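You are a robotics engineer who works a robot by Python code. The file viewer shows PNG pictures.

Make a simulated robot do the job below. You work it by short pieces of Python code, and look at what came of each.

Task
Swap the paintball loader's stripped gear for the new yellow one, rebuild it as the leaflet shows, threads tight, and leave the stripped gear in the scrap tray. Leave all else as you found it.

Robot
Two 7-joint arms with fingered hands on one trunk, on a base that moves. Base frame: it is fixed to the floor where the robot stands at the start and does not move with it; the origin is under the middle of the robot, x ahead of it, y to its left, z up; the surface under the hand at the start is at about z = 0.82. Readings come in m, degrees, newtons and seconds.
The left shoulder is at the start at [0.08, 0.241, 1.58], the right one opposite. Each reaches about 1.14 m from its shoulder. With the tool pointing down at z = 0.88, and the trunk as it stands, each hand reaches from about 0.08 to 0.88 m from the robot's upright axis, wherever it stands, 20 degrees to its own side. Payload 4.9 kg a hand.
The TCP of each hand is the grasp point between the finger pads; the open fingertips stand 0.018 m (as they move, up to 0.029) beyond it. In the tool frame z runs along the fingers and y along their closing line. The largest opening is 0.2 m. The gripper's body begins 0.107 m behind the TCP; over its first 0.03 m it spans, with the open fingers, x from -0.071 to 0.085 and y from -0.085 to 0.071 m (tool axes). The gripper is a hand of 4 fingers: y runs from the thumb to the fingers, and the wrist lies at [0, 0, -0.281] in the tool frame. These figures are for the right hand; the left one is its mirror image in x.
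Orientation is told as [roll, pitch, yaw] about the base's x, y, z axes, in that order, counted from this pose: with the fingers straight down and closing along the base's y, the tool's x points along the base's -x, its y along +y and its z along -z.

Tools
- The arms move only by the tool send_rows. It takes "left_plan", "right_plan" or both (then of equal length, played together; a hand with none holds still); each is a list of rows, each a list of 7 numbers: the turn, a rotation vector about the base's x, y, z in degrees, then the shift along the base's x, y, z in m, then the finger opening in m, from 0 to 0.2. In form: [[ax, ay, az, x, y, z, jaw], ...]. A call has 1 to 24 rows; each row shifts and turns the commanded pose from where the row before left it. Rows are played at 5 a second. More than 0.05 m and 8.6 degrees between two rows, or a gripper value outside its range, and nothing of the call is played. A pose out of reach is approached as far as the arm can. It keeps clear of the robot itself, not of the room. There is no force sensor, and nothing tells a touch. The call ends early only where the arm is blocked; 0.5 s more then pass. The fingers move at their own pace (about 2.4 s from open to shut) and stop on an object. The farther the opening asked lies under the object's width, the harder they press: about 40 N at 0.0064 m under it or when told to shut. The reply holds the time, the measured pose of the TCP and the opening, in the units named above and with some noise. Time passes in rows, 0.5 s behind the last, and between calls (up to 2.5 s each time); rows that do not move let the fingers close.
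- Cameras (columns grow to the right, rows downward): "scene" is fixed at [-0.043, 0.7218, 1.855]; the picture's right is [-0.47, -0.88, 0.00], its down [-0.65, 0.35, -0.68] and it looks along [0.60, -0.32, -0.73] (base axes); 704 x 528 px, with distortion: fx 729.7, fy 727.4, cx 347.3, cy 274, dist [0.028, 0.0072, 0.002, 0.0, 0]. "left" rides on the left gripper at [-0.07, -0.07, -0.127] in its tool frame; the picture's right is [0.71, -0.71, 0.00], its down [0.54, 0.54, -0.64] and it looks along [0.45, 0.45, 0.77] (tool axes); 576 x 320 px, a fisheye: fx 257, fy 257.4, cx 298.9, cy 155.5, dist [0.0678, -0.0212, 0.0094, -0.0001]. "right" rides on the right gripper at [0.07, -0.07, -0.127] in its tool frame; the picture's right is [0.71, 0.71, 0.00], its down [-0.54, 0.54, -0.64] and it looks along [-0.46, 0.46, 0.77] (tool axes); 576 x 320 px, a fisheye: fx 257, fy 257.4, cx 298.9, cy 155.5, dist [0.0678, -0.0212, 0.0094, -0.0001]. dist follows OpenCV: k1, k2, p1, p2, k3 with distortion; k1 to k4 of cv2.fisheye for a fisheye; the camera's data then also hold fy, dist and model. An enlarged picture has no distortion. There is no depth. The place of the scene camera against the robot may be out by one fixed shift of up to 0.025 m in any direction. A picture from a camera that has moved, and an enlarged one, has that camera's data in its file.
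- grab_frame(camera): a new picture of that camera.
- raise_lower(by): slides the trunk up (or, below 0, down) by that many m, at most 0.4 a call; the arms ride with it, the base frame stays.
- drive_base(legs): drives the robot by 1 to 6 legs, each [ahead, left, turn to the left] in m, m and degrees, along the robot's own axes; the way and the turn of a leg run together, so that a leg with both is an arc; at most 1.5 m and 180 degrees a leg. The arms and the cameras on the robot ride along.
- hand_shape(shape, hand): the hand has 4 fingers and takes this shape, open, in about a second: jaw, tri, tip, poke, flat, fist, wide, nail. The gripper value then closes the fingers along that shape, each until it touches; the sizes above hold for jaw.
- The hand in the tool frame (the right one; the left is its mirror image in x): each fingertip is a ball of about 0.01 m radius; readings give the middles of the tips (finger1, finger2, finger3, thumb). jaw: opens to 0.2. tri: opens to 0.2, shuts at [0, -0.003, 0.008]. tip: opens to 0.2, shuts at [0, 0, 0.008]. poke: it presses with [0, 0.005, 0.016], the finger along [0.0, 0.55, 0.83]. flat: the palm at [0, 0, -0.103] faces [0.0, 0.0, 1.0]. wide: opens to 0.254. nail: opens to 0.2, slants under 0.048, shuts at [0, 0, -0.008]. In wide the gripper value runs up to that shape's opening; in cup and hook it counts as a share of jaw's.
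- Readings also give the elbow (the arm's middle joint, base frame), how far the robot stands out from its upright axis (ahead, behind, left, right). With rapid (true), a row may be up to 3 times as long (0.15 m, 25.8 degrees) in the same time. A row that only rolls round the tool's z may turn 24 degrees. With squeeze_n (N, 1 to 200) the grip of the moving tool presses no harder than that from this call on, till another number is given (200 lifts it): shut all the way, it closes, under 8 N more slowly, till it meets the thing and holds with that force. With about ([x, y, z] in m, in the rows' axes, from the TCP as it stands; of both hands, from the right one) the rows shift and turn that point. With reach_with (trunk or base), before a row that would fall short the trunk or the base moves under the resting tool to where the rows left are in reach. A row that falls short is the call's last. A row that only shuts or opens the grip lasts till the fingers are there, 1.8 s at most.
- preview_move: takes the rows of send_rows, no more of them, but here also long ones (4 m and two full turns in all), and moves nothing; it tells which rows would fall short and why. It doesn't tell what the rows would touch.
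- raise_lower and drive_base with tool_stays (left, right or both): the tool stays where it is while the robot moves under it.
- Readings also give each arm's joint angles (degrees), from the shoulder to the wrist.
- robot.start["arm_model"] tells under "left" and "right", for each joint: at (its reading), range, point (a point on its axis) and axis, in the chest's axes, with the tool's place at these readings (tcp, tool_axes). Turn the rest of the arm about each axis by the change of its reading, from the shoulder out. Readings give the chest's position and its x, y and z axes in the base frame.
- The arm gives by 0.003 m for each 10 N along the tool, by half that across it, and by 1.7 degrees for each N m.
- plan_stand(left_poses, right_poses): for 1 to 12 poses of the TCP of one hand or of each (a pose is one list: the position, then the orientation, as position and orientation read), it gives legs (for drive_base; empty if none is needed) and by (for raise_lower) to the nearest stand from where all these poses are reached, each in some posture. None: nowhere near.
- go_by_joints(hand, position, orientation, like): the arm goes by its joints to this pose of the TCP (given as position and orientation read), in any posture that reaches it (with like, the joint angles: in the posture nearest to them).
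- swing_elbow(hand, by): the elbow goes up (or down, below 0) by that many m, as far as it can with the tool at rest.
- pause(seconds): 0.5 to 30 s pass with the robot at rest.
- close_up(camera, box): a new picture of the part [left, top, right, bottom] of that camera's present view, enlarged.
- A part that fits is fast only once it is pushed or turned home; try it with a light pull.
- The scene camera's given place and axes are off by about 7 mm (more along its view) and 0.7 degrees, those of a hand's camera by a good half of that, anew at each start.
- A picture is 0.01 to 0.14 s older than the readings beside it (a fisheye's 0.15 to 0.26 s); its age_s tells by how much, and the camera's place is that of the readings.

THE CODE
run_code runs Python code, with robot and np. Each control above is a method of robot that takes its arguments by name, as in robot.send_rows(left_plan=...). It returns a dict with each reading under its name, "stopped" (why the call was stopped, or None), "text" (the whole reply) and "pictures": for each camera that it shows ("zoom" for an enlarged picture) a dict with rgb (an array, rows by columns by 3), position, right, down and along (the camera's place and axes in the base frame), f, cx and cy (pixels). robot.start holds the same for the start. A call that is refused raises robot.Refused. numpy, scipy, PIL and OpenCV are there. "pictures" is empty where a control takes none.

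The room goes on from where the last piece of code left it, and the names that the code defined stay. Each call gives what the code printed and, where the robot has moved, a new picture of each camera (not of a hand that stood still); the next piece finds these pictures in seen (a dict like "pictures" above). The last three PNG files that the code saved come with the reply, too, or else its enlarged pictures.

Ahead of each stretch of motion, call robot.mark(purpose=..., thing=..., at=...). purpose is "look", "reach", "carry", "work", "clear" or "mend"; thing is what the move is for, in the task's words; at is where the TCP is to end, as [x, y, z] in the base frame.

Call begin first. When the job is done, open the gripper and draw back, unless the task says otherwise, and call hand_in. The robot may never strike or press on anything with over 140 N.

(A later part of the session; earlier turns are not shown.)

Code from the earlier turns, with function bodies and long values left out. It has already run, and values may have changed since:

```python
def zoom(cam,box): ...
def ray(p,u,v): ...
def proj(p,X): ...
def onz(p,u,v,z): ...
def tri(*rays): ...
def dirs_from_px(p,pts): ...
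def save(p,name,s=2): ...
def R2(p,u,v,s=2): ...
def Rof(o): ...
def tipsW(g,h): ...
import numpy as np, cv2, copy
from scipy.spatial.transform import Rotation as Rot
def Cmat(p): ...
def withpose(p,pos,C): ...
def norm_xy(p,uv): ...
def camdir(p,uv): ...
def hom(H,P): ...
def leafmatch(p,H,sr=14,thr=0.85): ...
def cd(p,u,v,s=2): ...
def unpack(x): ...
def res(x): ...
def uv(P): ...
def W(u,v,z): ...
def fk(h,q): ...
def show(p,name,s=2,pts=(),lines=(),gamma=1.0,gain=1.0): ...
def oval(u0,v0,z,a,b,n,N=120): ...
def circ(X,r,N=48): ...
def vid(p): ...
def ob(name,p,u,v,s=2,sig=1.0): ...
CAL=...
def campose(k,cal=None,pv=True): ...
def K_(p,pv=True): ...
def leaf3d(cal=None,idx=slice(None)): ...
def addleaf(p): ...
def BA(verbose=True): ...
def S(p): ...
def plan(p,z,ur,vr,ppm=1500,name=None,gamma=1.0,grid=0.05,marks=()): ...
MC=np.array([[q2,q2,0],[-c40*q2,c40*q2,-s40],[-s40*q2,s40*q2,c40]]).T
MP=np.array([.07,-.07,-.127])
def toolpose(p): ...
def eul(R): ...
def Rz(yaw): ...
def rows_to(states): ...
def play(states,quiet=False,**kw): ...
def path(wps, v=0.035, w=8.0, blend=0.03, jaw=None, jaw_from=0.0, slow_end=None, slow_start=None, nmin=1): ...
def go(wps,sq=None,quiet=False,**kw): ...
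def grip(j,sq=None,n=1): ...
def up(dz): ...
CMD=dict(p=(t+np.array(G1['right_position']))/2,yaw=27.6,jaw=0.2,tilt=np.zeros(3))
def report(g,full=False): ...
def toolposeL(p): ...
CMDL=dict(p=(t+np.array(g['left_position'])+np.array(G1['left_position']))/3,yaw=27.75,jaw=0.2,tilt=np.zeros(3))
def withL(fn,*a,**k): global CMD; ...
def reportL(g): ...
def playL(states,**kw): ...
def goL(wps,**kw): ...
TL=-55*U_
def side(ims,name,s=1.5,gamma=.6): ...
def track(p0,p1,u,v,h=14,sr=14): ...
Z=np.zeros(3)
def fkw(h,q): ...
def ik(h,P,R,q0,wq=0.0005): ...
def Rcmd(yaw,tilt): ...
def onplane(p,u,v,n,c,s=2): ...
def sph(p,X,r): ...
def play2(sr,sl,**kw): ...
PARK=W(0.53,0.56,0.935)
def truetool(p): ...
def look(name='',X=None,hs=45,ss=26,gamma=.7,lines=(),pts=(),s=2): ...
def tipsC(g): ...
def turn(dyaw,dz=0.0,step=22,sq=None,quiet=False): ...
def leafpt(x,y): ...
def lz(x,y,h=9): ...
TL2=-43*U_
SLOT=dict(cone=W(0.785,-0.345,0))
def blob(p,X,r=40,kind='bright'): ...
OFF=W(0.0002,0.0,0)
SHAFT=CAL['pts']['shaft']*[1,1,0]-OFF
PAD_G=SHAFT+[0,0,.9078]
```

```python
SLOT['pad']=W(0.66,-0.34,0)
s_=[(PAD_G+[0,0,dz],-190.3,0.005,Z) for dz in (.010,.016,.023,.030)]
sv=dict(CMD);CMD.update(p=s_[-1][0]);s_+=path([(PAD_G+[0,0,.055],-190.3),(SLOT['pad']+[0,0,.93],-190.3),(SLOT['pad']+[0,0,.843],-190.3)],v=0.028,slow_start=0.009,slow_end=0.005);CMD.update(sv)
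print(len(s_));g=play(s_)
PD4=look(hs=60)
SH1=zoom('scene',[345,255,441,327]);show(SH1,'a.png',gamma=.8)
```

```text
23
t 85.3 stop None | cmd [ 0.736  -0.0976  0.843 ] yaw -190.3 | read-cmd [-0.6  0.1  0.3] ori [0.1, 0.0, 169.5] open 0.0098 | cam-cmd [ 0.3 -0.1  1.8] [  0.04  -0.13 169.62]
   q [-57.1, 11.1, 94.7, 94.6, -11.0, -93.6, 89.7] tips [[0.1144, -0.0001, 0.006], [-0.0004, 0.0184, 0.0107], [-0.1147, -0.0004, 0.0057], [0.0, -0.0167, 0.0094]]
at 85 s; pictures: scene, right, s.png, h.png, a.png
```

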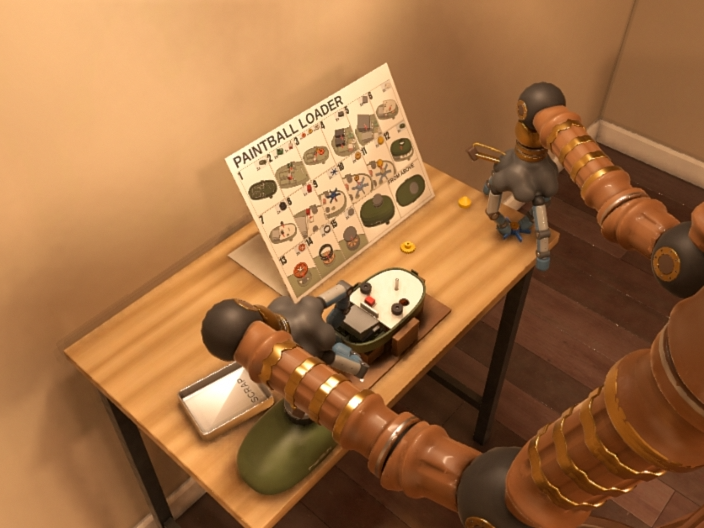

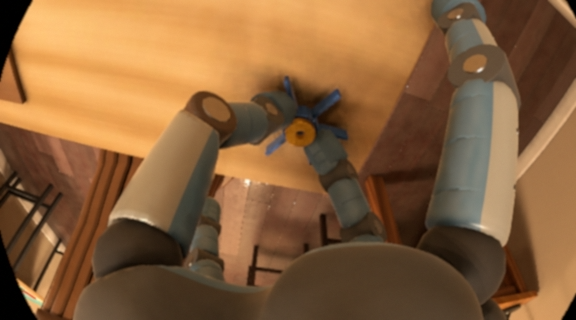

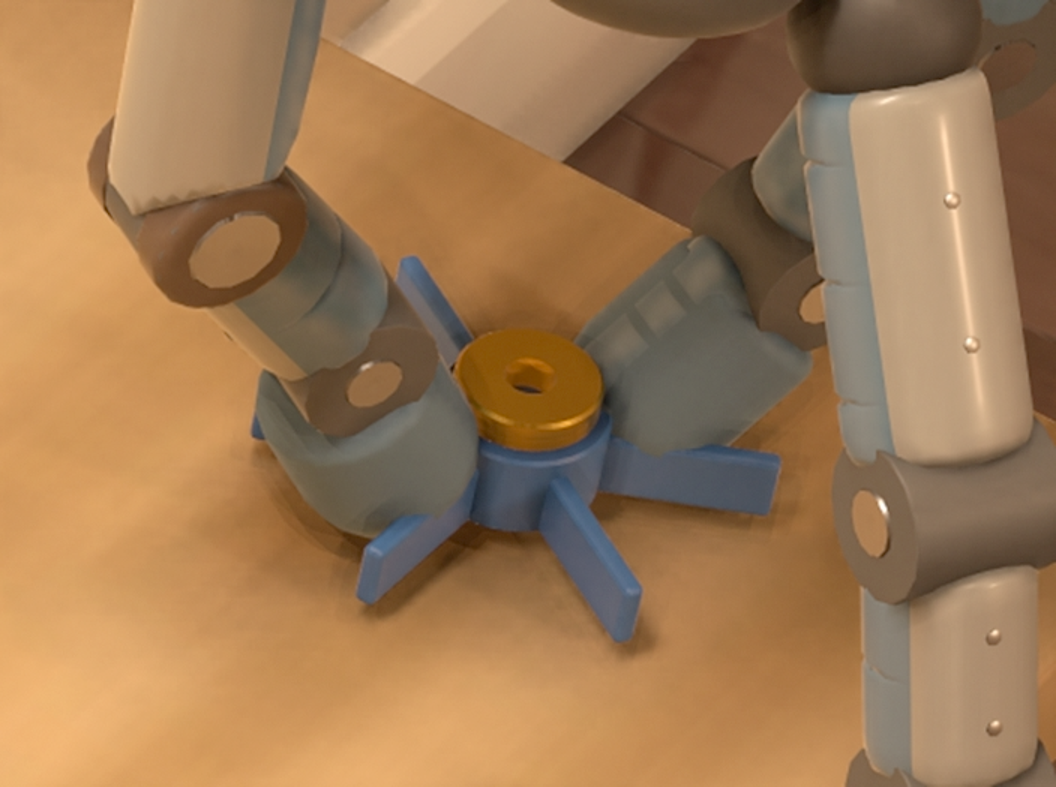

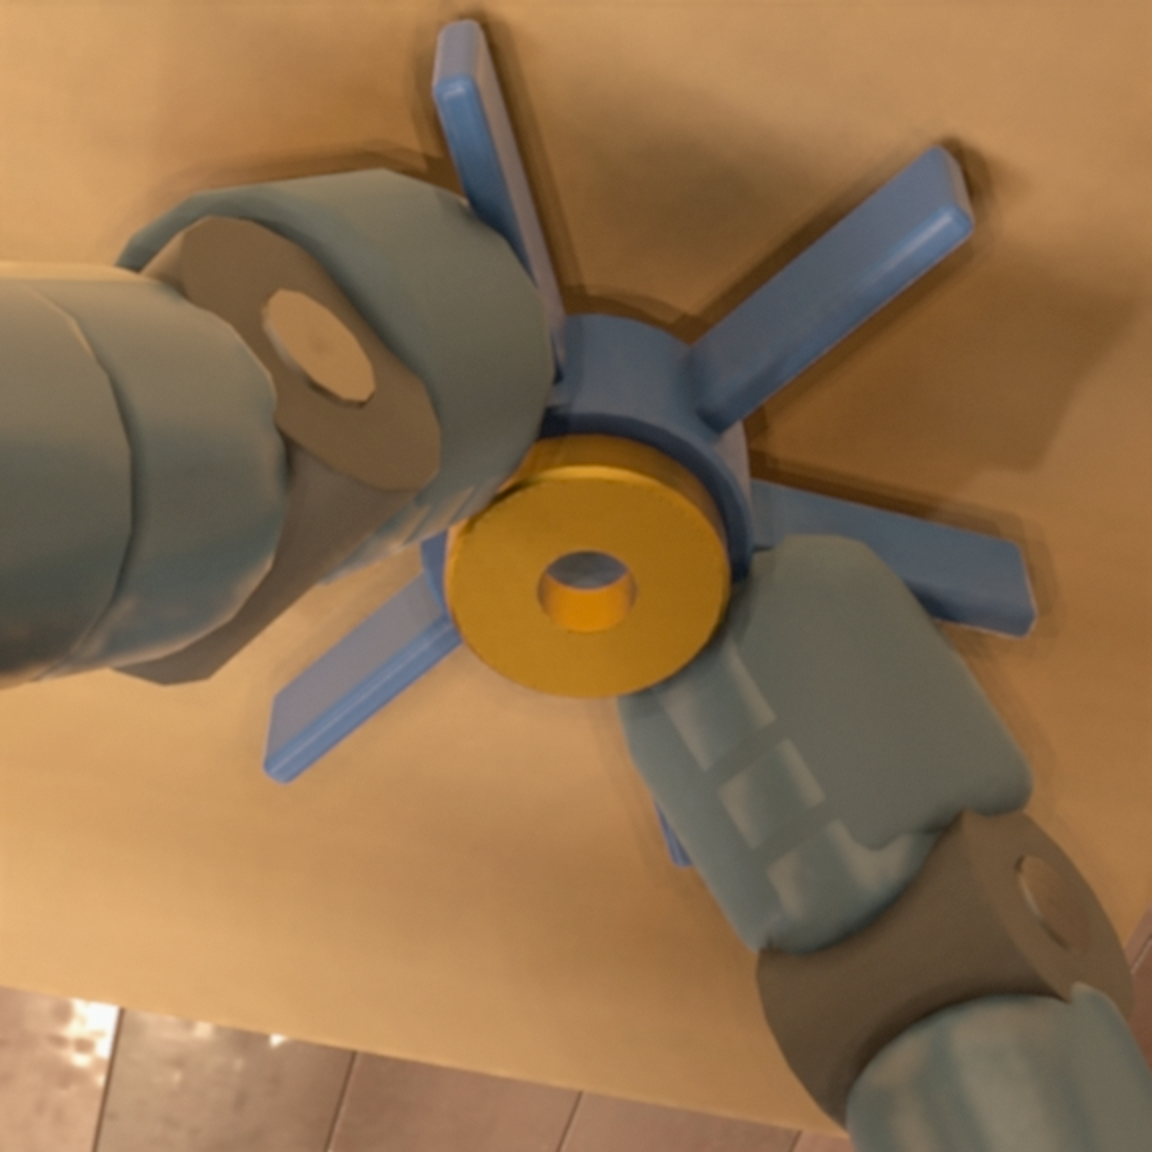

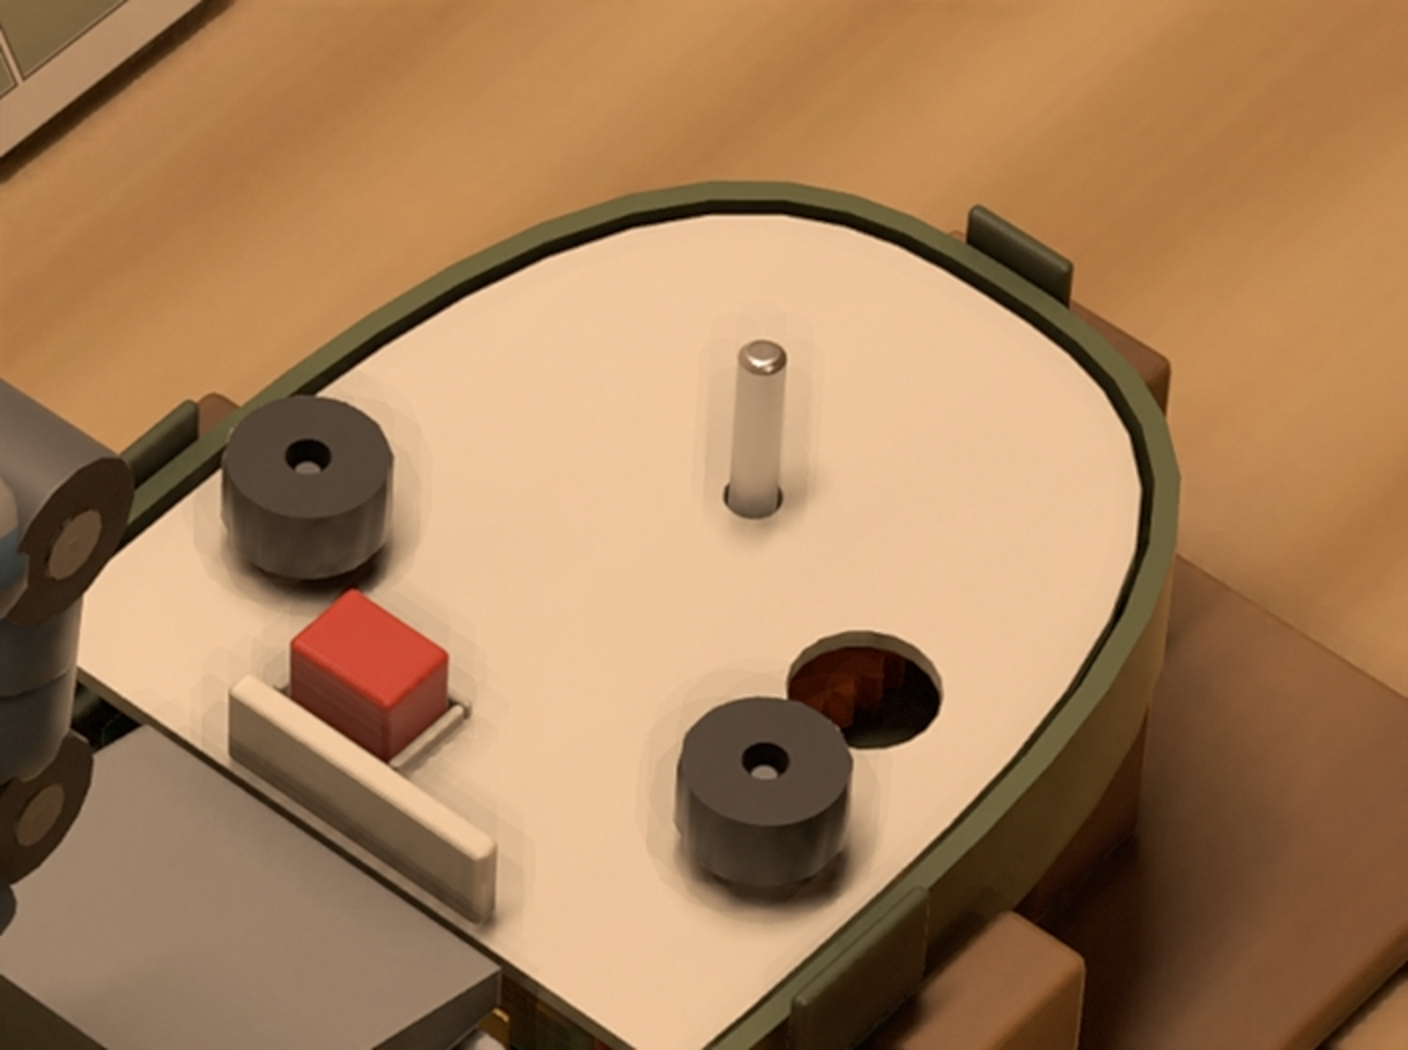

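```python
PAD_T=SLOT['pad']+[0,0,.8376]
g=play([(SLOT['pad']+[0,0,z],-190.3,0.005,Z) for z in (.840,.8382,.8376)],squeeze_n=6)
PD5=look('1',hs=60)
robot.mark(purpose='clear',thing='paddle with its washer',at=list(SLOT['pad']+[0,0,.88]))
g=grip(0.038)
PD6=look('2',hs=60)
```

```text
t 86.4 stop None | cmd [ 0.736  -0.0976  0.8376] yaw -190.3 | read-cmd [ 1.3 -1.1  2.8] ori [0.3, 0.0, 169.6] open 0.0107 | cam-cmd [ 0.6 -0.9  5.2] [  0.36   0.1  169.64]
   q [-57.0, 11.1, 94.6, 94.1, -11.2, -93.0, 89.8] tips [[0.1144, -0.0001, 0.006], [-0.0004, 0.0184, 0.0107], [-0.1147, -0.0004, 0.0057], [0.0001, -0.0183, 0.0094]]
t 88.0 stop None | cmd [ 0.736  -0.0976  0.8376] yaw -190.3 | read-cmd [-0.4 -0.8  1.4] ori [0.1, -0.2, 169.7] open 0.0412 | cam-cmd [ 0.8 -1.8  2.5] [  0.02  -0.15 169.7 ]
   q [-56.8, 11.1, 94.5, 93.9, -11.0, -92.9, 89.7] tips [[0.1447, 0.0002, -0.0129], [0.0007, 0.0276, 0.0081], [-0.1444, 0.0001, -0.0124], [0.0002, -0.03, 0.008]]
at 88 s; pictures: scene, right, h1.png, s2.png, h2.png
```

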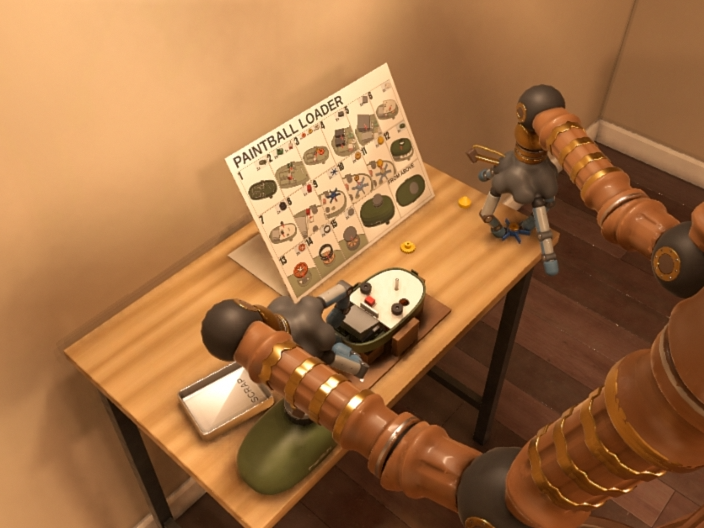

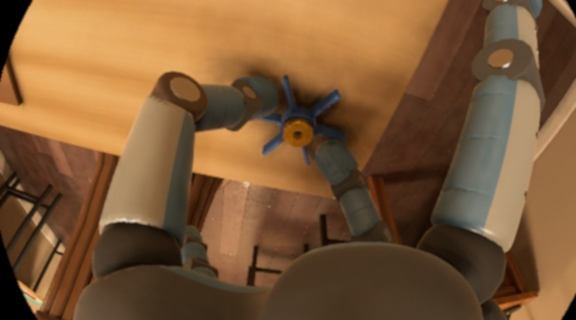

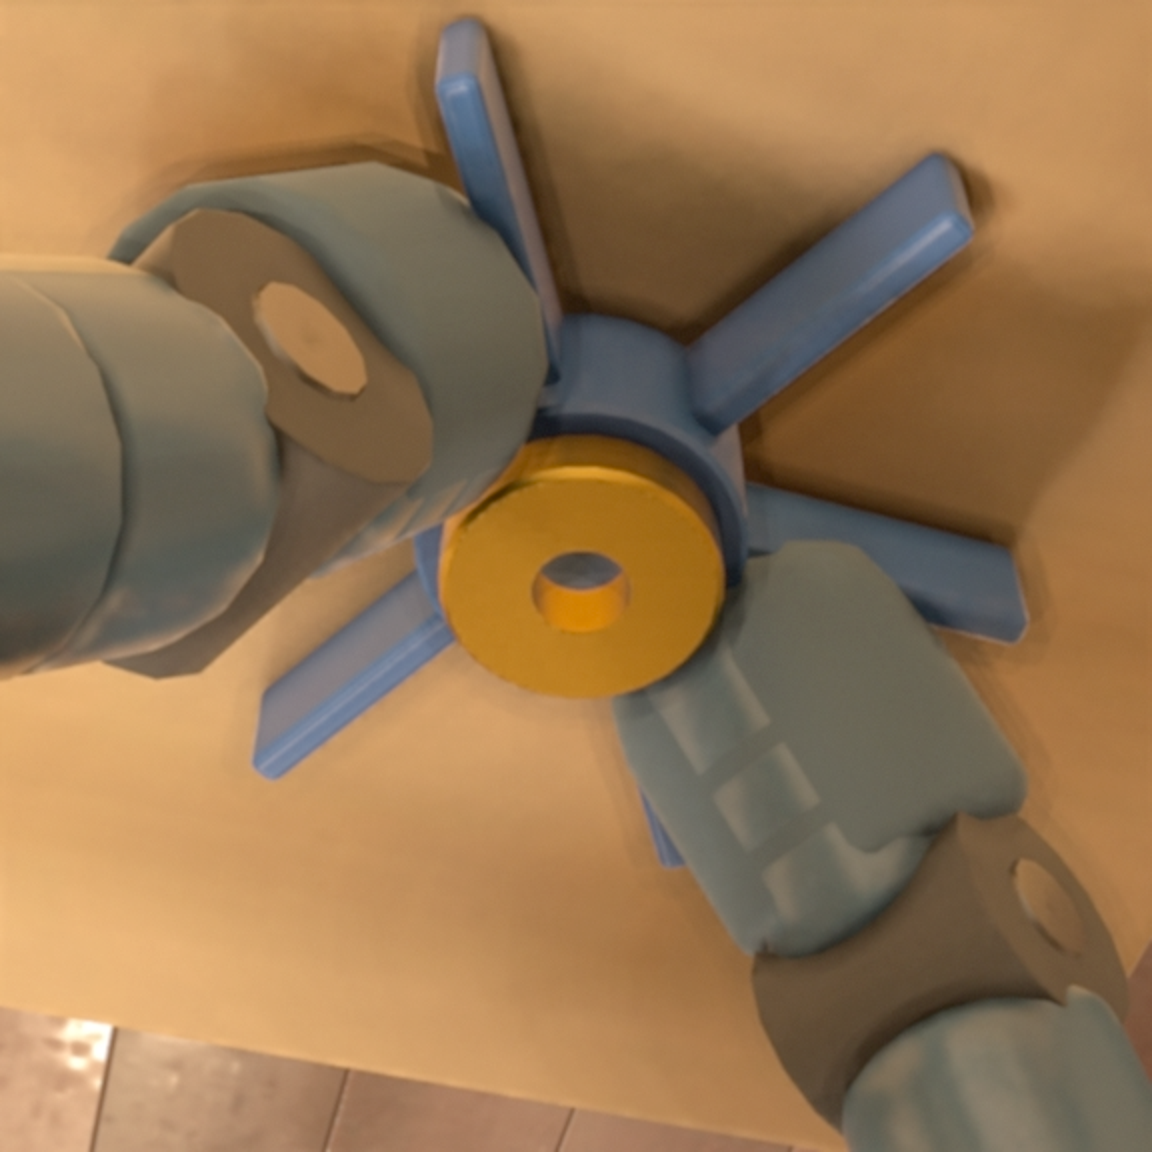

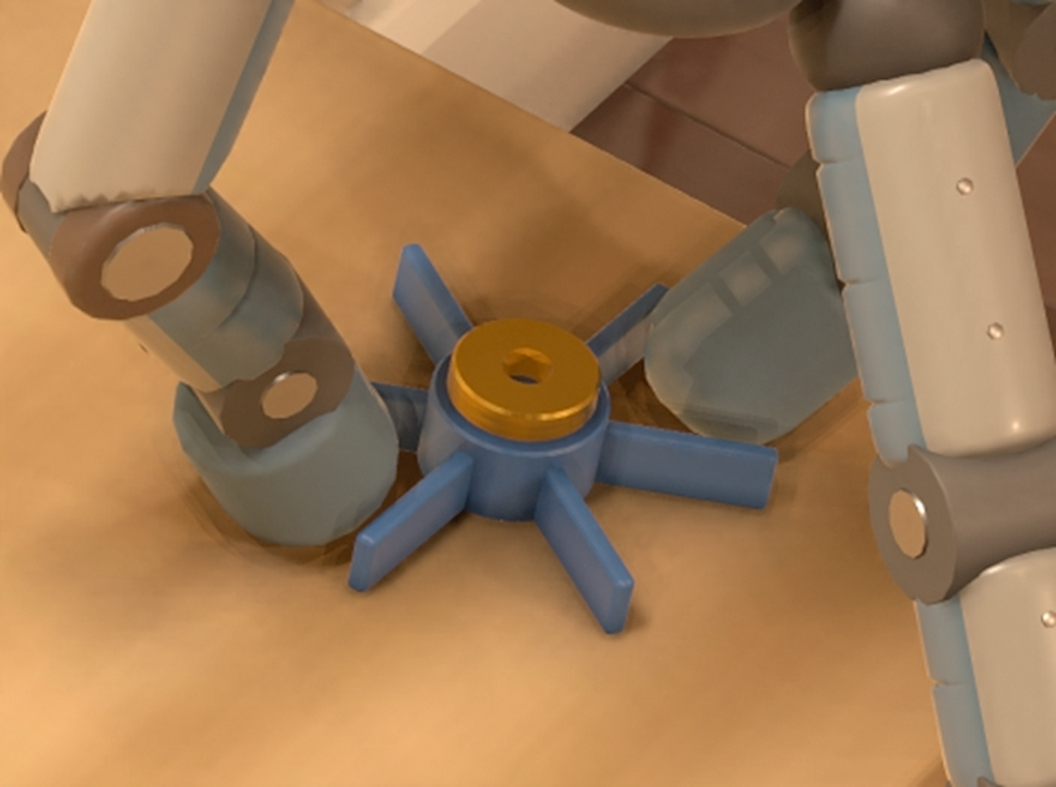

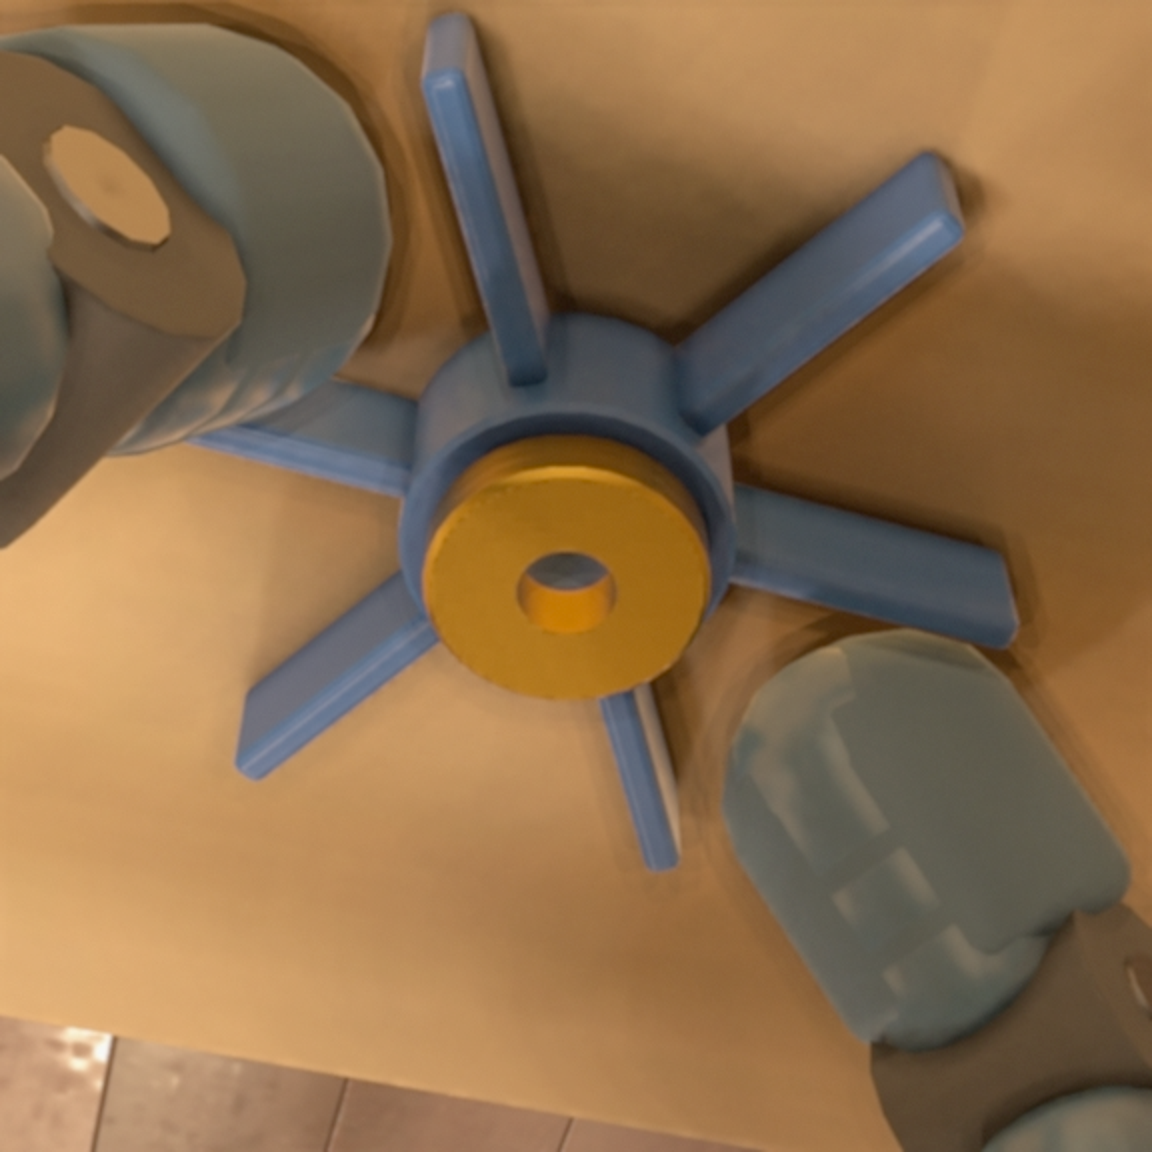

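```python
PAD_T=SLOT['pad']+[0,0,.8385]
NUTN=CAL['pts']['nutN2']*[1,1,0]
robot.mark(purpose='reach',thing='near thumb nut',at=list(NUTN+[0,0,.914]))
s_=[(W(0.7015,v,z),-160.3,.2,TL2) for v,z in ((.152,.899),(.157,.902),(.163,.906))]
sv=dict(CMDL);CMDL.update(p=s_[-1][0]);s_+=withL(path,[(W(0.70,0.20,0.945),-160.3,TL2),(W(0.63,0.40,0.985),-160,TL2*.7),(PARK,-160,TL*.18)],slow_start=0.01,blend=.05);CMDL.update(sv)
sr=path([(SLOT['pad']+[0,0,.90],-190.3),(W(0.672,-0.04,0.965),-215)],slow_start=0.006,nmin=len(s_))
print(len(s_),len(sr))
g=play2(sr,s_)
g=robot.hand_shape(shape='jaw',hand='right');CMD['jaw']=0.2;report(g)
V6=zoom('right',[150,0,330,150]);show(V6,'a.png',gamma=.8)
N0=zoom('scene',[345,255,441,327]);show(N0,'b.png',gamma=.8)
```

```text
18 18
t 92.3 stop None | cmd [0.6462 0.1889 0.965 ] yaw -215.0 | read-cmd [-0.6 -0.9  1. ] ori [-0.1, 0.3, 145.1] open 0.0382 | cam-cmd [-0.1 -0.8  1.2] [ -0.22   0.32 145.15]
   q [-81.4, 36.4, 98.8, 107.7, -36.3, -98.7, 126.5] tips [[0.1471, 0.001, -0.0131], [-0.0002, 0.0286, 0.008], [-0.146, 0.0001, -0.0132], [-0.0001, -0.0289, 0.0084]]
L t 92.3 stop None cmd uv [0.53  0.56  0.935] | read-cmd(uv) [-0.  -0.3 -0.9] cam-cmd [ 0.9  0.3 -1.2] rot err [-0.21  0.11 -0.11]
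   q [65.2, 7.1, -35.1, 100.2, 12.8, -111.8, -124.2] tips [[-0.0338, -0.0001, -0.0376], [0.0002, 0.0331, -0.0382], [0.0339, 0.0001, -0.0392], [-0.0004, -0.0002, 0.0084]] elbow [0.204  0.3566 1.1363]
t 93.2 stop None | cmd [0.6462 0.1889 0.965 ] yaw -215.0 | read-cmd [-0.7 -1.   1. ] ori [-0.1, 0.2, 145.1] open 0.1905 | cam-cmd [-0.2 -0.8  1.3] [ -0.23   0.29 145.17]
   q [-81.4, 36.4, 98.8, 107.7, -36.3, -98.7, 126.4] tips [[0.1111, 0.0005, 0.0087], [0.0001, 0.1067, 0.0102], [-0.1095, 0.0002, 0.0084], [0.0007, -0.1073, 0.0089]]
at 93 s; pictures: scene, right, left, a.png, b.png
```

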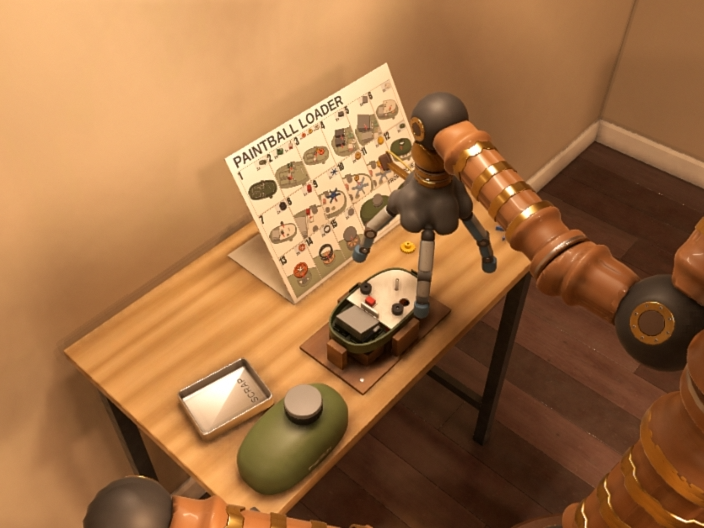

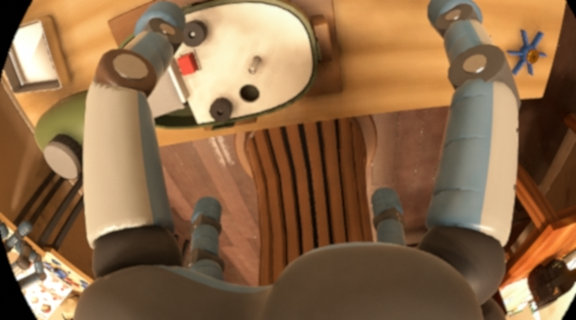

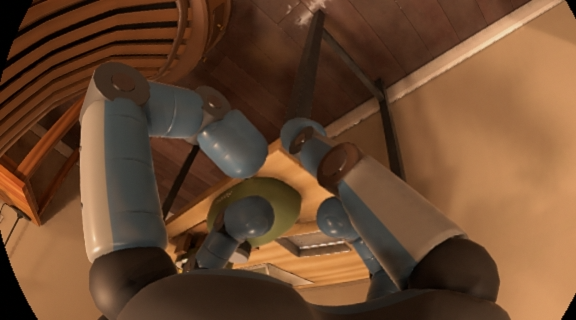

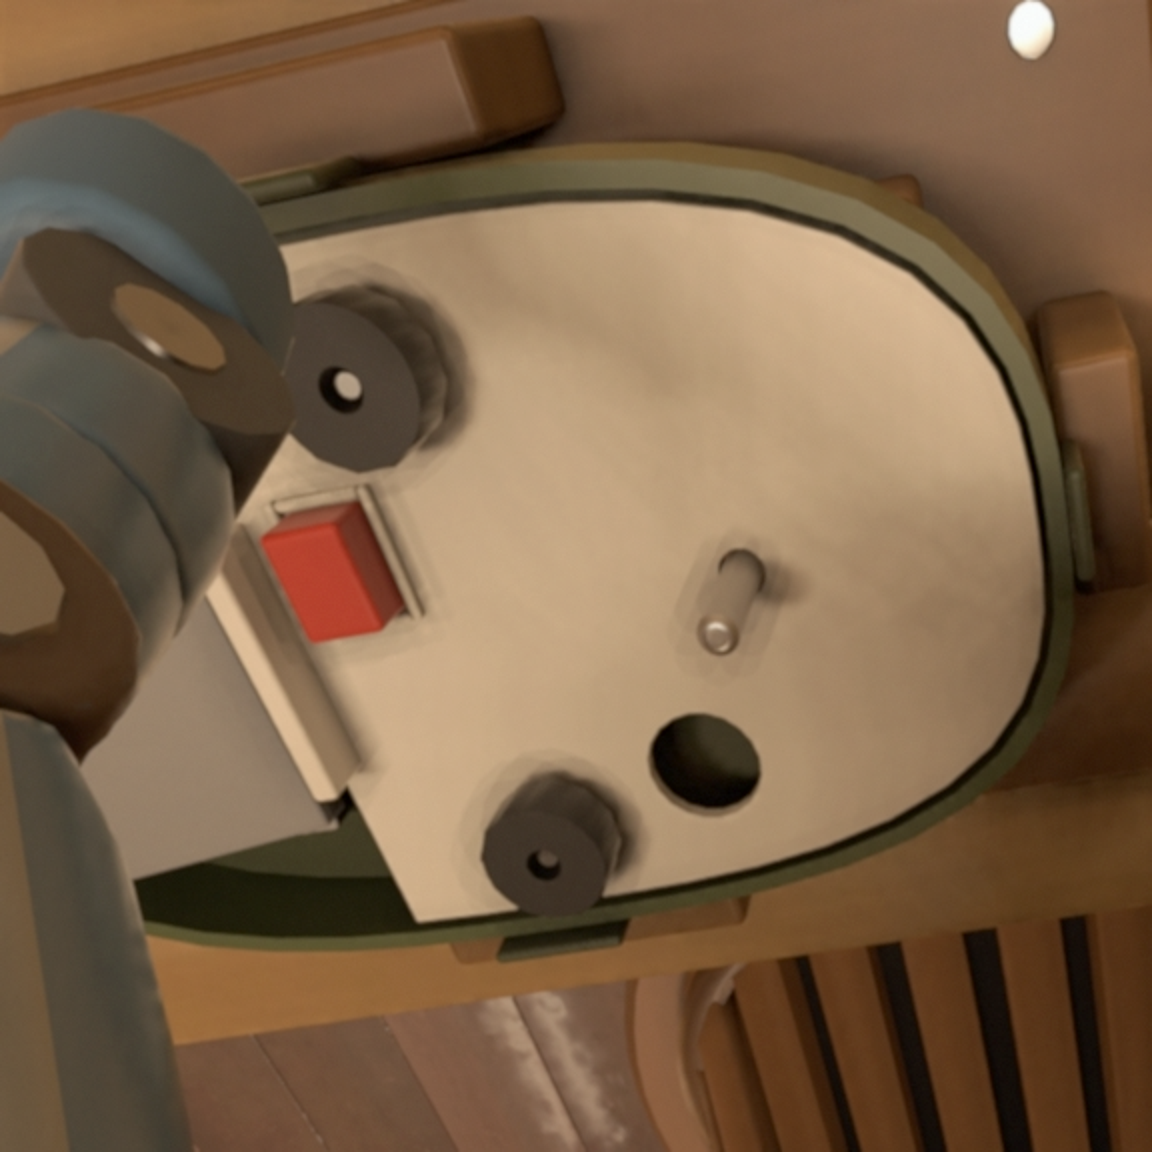

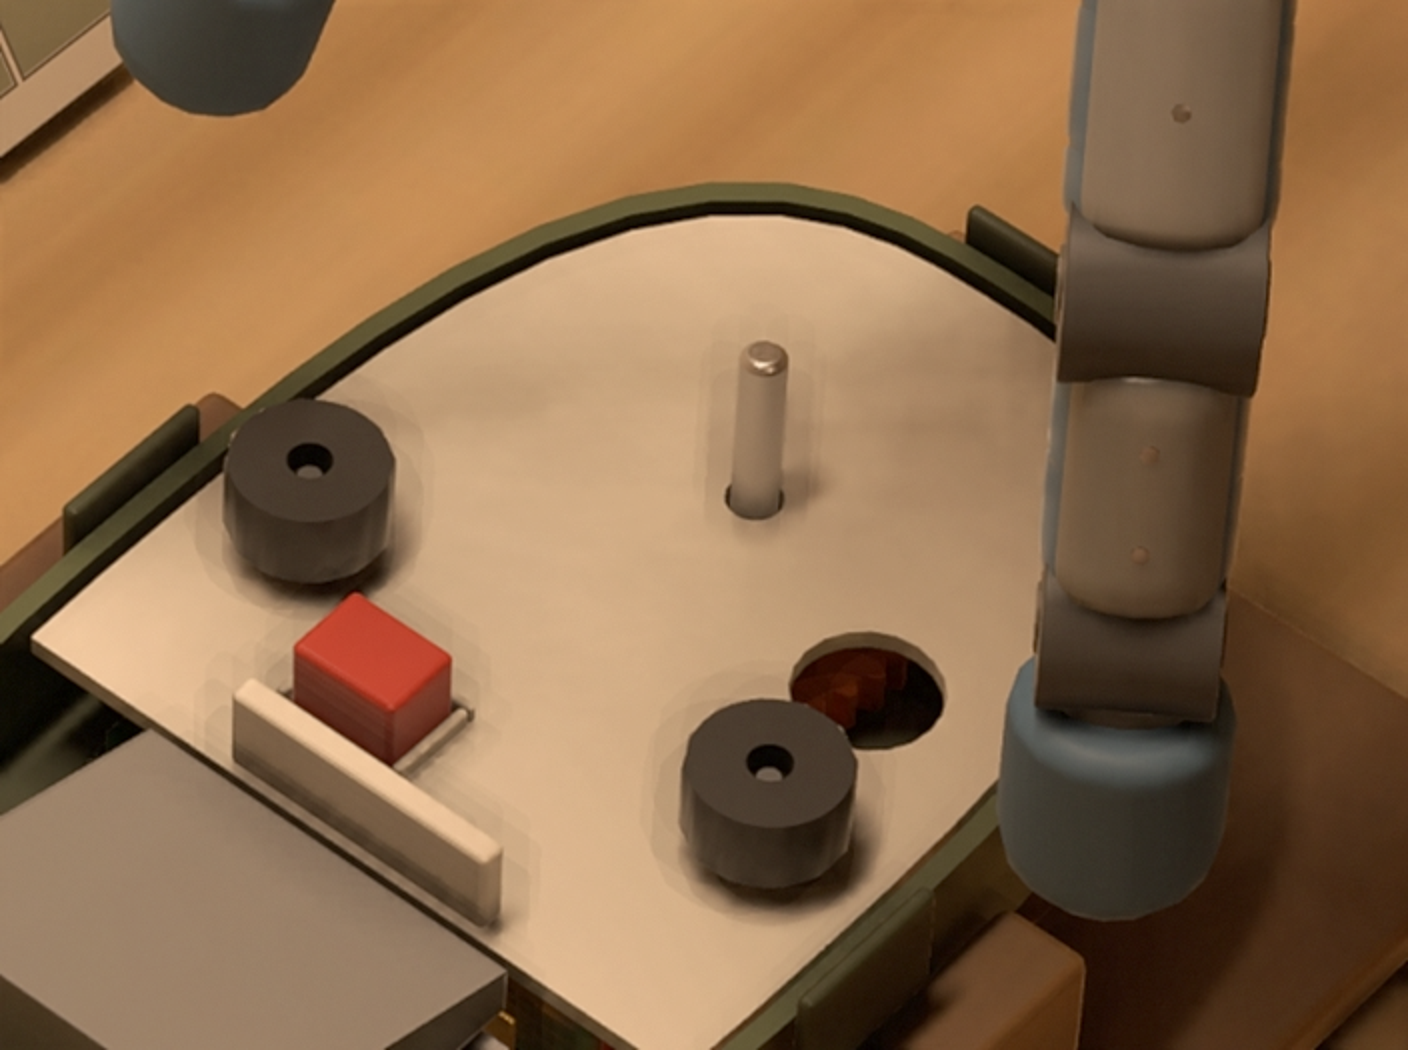

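```python
for n,a,b,sg in [('nutN3',(544,864),(770,762),1.5),('nutF3',(341,389),(310,460),1.5),('shaft3',(717,635),(764,353),1.5),('tabN_l',(500,957),(805,1002),4),('tabN_r',(621,940),(924,892),4),('rib_n',(328,795),(492,853),4),('cube_nr',(385,629),(451,662),3),('cube_fr',(334,521),(356,594),3),('cube_nl',(314,640),(389,709),3)]:
    ob(n,V6,*a,sig=sg);ob(n,N0,*b,sig=sg*1.3)
ob('screw_fr',V6,1031,28,sig=2)
BA(False)
for n in ['nutN3','nutF3','shaft3','tabN_l','tabN_r','rib_n','cube_nr','cube_fr','cube_nl']: print(n,uv(CAL['pts'][n]))
t,R=truetool(V6);print(np.round(uv(t-CMD['p'])*1000,1),eul(R))
Nn=CAL['pts']['nutN3']*[1,1,0]
show(S(N0),'b.png',gamma=.8,lines=[circ(Nn+[0,0,z],.0105) for z in (.9007,.888)])
```

```text
nutN3 [0.6674 0.0308 0.901 ]
nutF3 [0.7387 0.0309 0.9012]
shaft3 [ 0.7031 -0.0108  0.9123]
tabN_l [0.6458 0.05   0.8916]
tabN_r [0.6458 0.0275 0.8915]
rib_n [0.6839 0.0615 0.8984]
cube_nr [0.7071 0.0413 0.8972]
cube_fr [0.7226 0.0411 0.8977]
cube_nl [0.7075 0.0521 0.8978]
[-0.6 -1.4  1.4] [ -0.1911   0.3055 145.1104]
at 93 s; pictures: b.png
```

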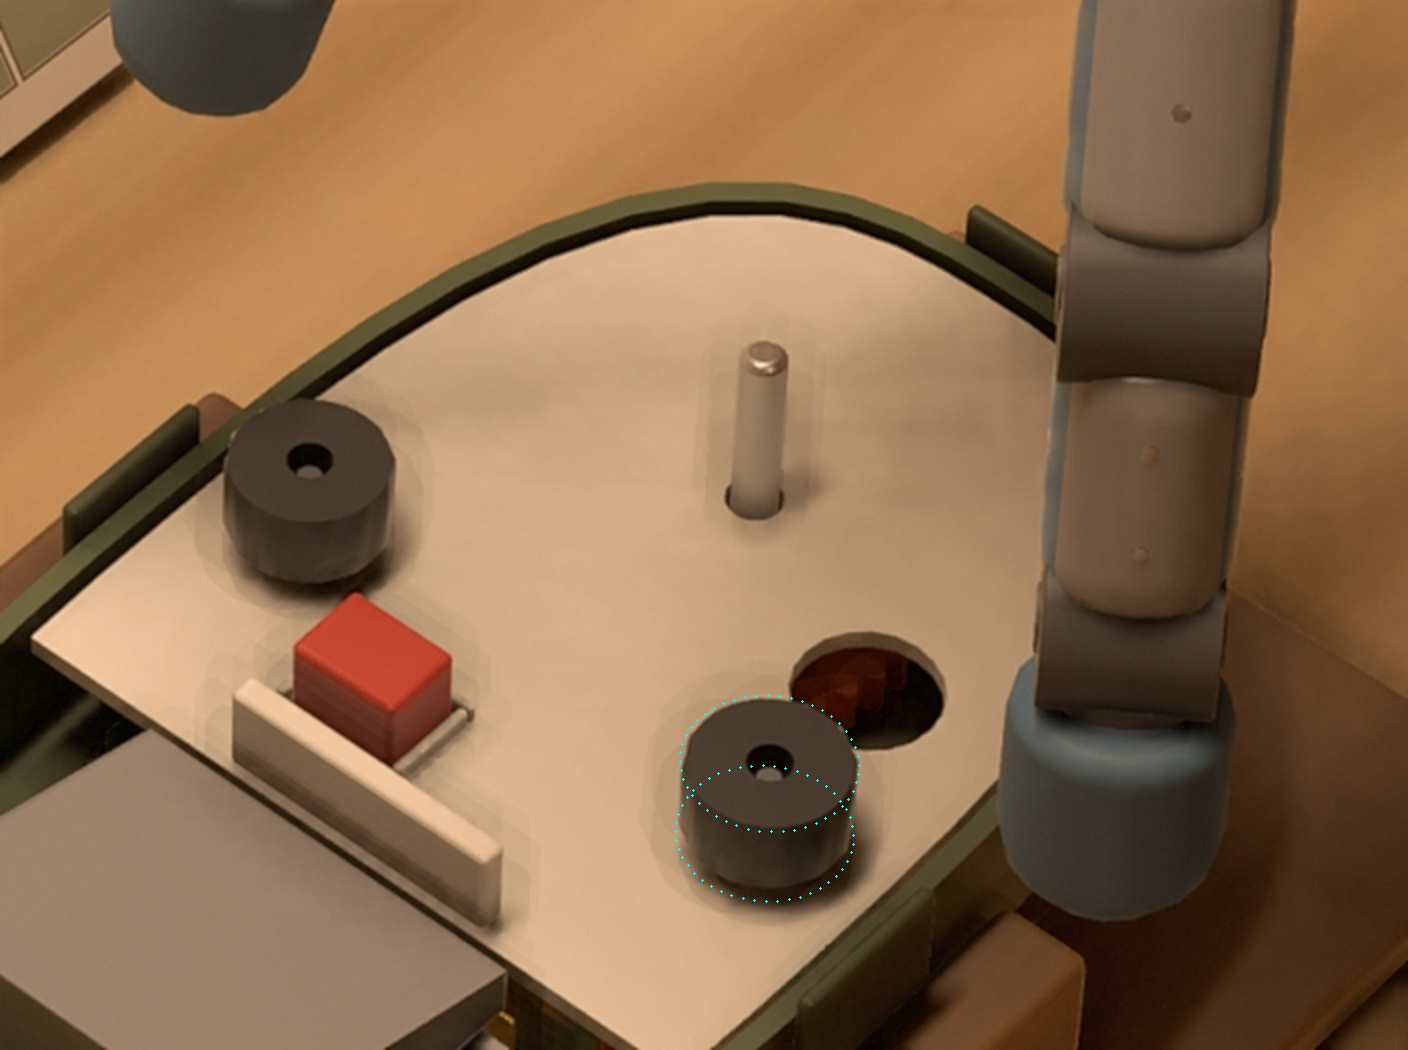

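```python
NUTN=CAL['pts']['nutN3']*[1,1,0]
s_=path([(NUTN+[0,0,.958],-235),(NUTN+[0,0,.925],-240)],jaw=0.036,v=0.011,slow_start=0.01,slow_end=0.005,nmin=11)
print(len(s_),robot.preview_move(right_plan=rows_to(s_))['text'][:200])
g=play(s_)
NN0=look(hs=50)
print(robot.preview_move(right_plan=[[0,0,20,0,0,0,.036]]*18)['text'][:400])
```

```text
11 every row is in reach
right fingertips at the last pose, as now bent (base frame): [[0.672, 0.158, 0.919], [0.523, 0.199, 0.917], [0.562, 0.349, 0.918], [0.712, 0.308, 0.918]]
t 96.0 stop None | cmd [0.6179 0.254  0.925 ] yaw -240.0 | read-cmd [-0.2 -0.1  0.6] ori [0.0, 0.1, 120.0] open 0.0426 | cam-cmd [0.2 0.4 1.3] [  0.06   0.07 119.94]
   q [-82.9, 44.1, 102.9, 99.6, -42.7, -88.0, 154.6] tips [[0.0258, -0.0002, 0.0068], [-0.0004, 0.0247, 0.0066], [-0.025, -0.0003, 0.0067], [0.0005, -0.0336, 0.0075]]
every row is in reach
right fingertips at the last pose, as now bent (base frame): [[0.629, 0.233, 0.919], [0.597, 0.241, 0.919], [0.605, 0.274, 0.919], [0.644, 0.269, 0.919]]
at 96 s; pictures: scene, right, s.png, h.png
```

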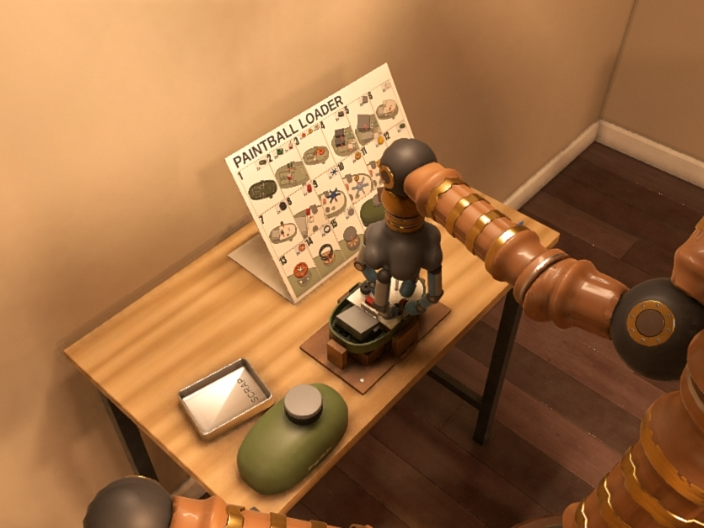

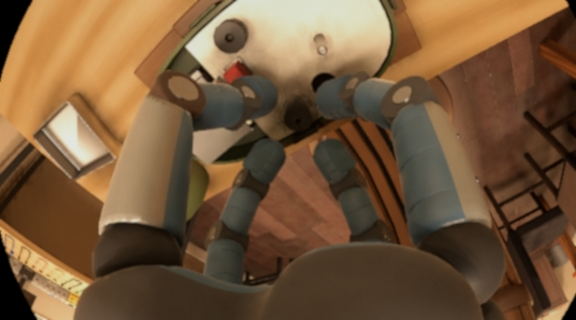

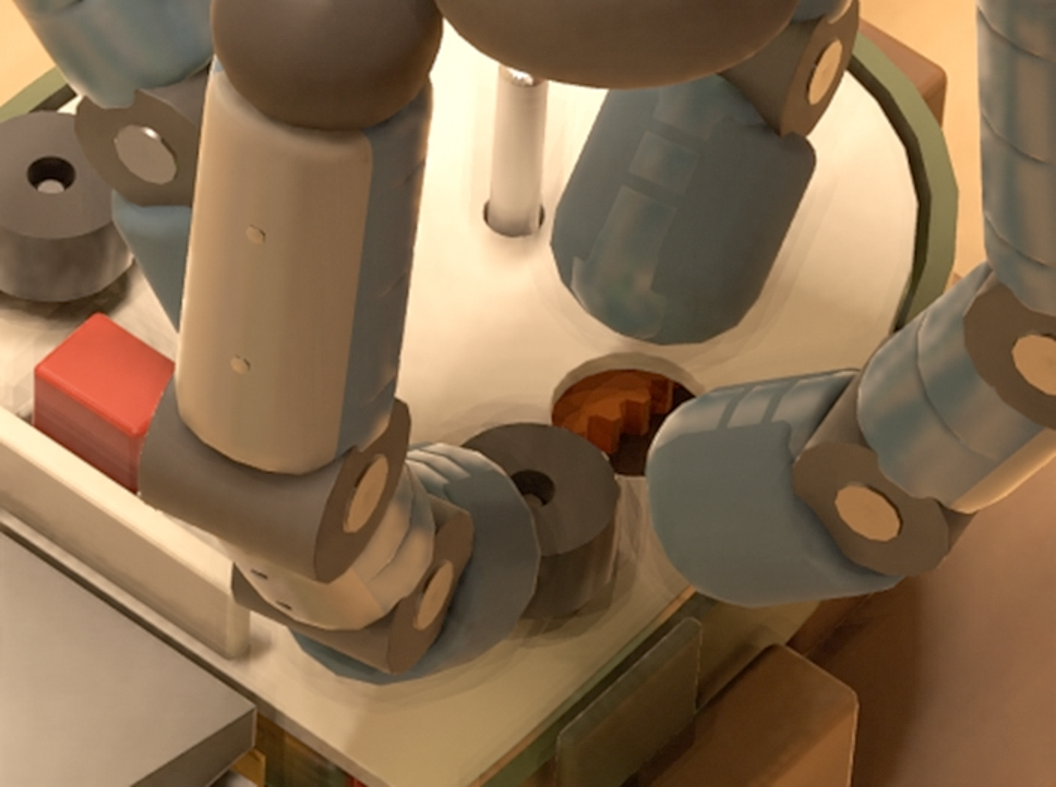

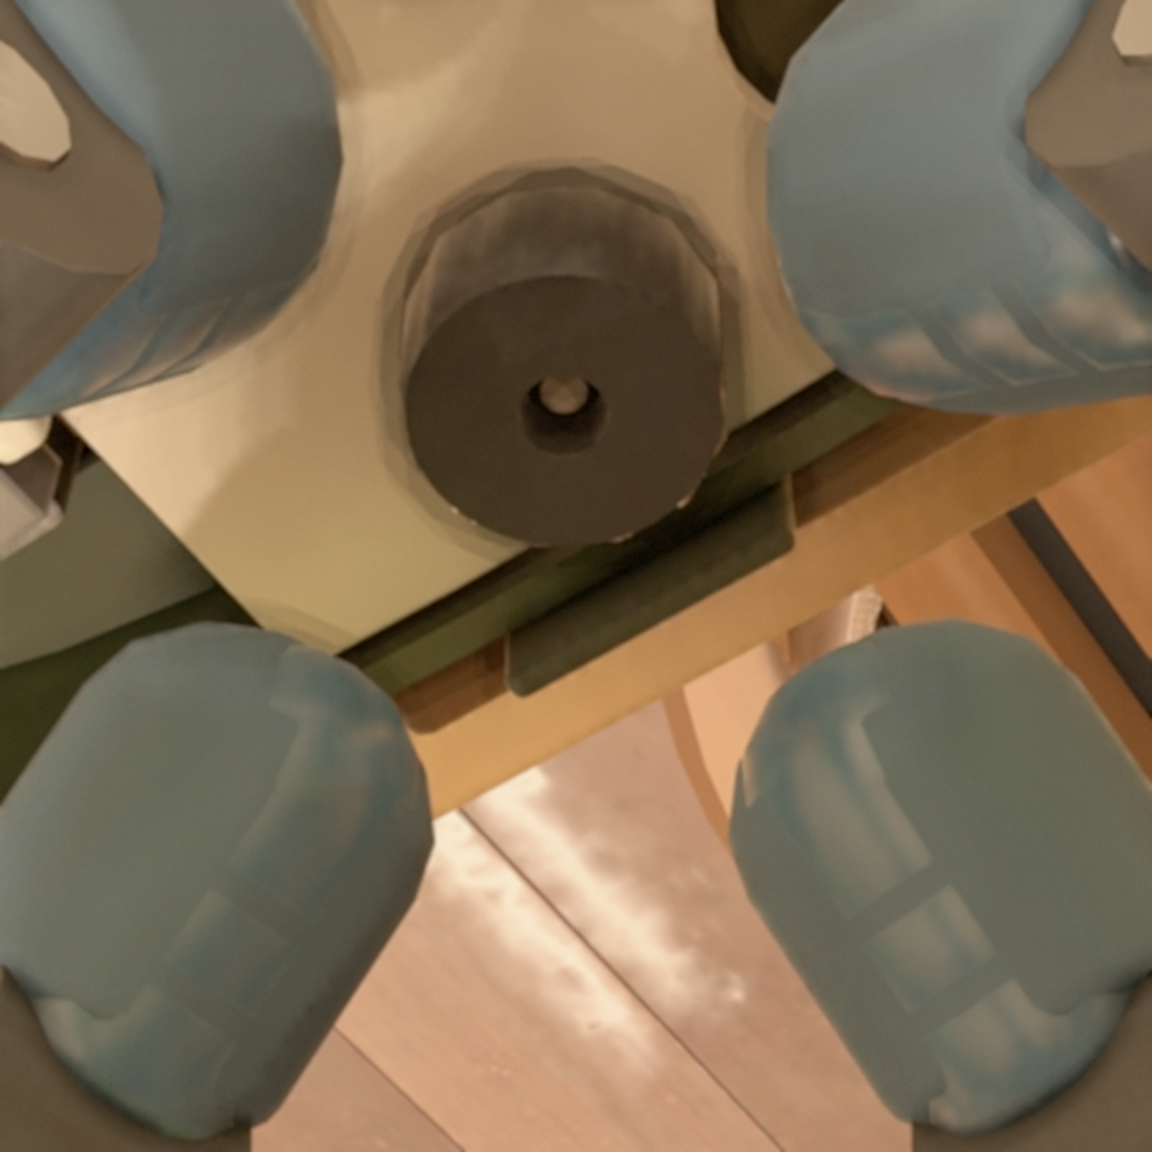

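```python
def camtool():
    m=CAL['mount'];return MP+MC@m[:3],MC@Rot.from_rotvec(m[3:]).as_matrix()
def rel(p,u,v,z,s=2,zt=None):
    # offset of an image point at world height z from the hand's own axis, in base axes
    o,C=camtool();R=Rcmd(CMD['yaw']+0.2,CMD['tilt']);o=R@o;d=R@C@cd(p,u,v,s);zt=CMD['p'][2]+.0013 if zt is None else zt
    X=o+d*(z-zt-o[2])/d[2];return X*[1,1,0]
d=rel(NN0[1],565,412,0.901);print(uv(d)*1000)
NUTN_G=CMD['p']*[1,1,0]+d+[0,0,.9125]
g=play([(NUTN_G+[0,0,dz],-240,0.034,Z) for dz in (.008,.004,.001,0)]+[(NUTN_G,-240,0.0,Z)],squeeze_n=20)
NN1=look(hs=50)
```

```text
[ 1.1822  0.9316 -0.    ]
t 98.6 stop None | cmd [0.6187 0.2553 0.9125] yaw -240.0 | read-cmd [-0.7 -1.3  0.9] ori [0.3, 0.2, 120.3] open 0.0196 | cam-cmd [ 0.2 -0.9  2.4] [  0.34   0.05 120.33]
   q [-82.4, 43.7, 103.1, 97.7, -42.4, -86.8, 155.0] tips [[0.0162, 0.0, 0.0074], [-0.0002, 0.0252, 0.0091], [-0.0168, 0.001, 0.0075], [0.0004, -0.0152, 0.0075]]
at 99 s; pictures: scene, right, s.png, h.png
```

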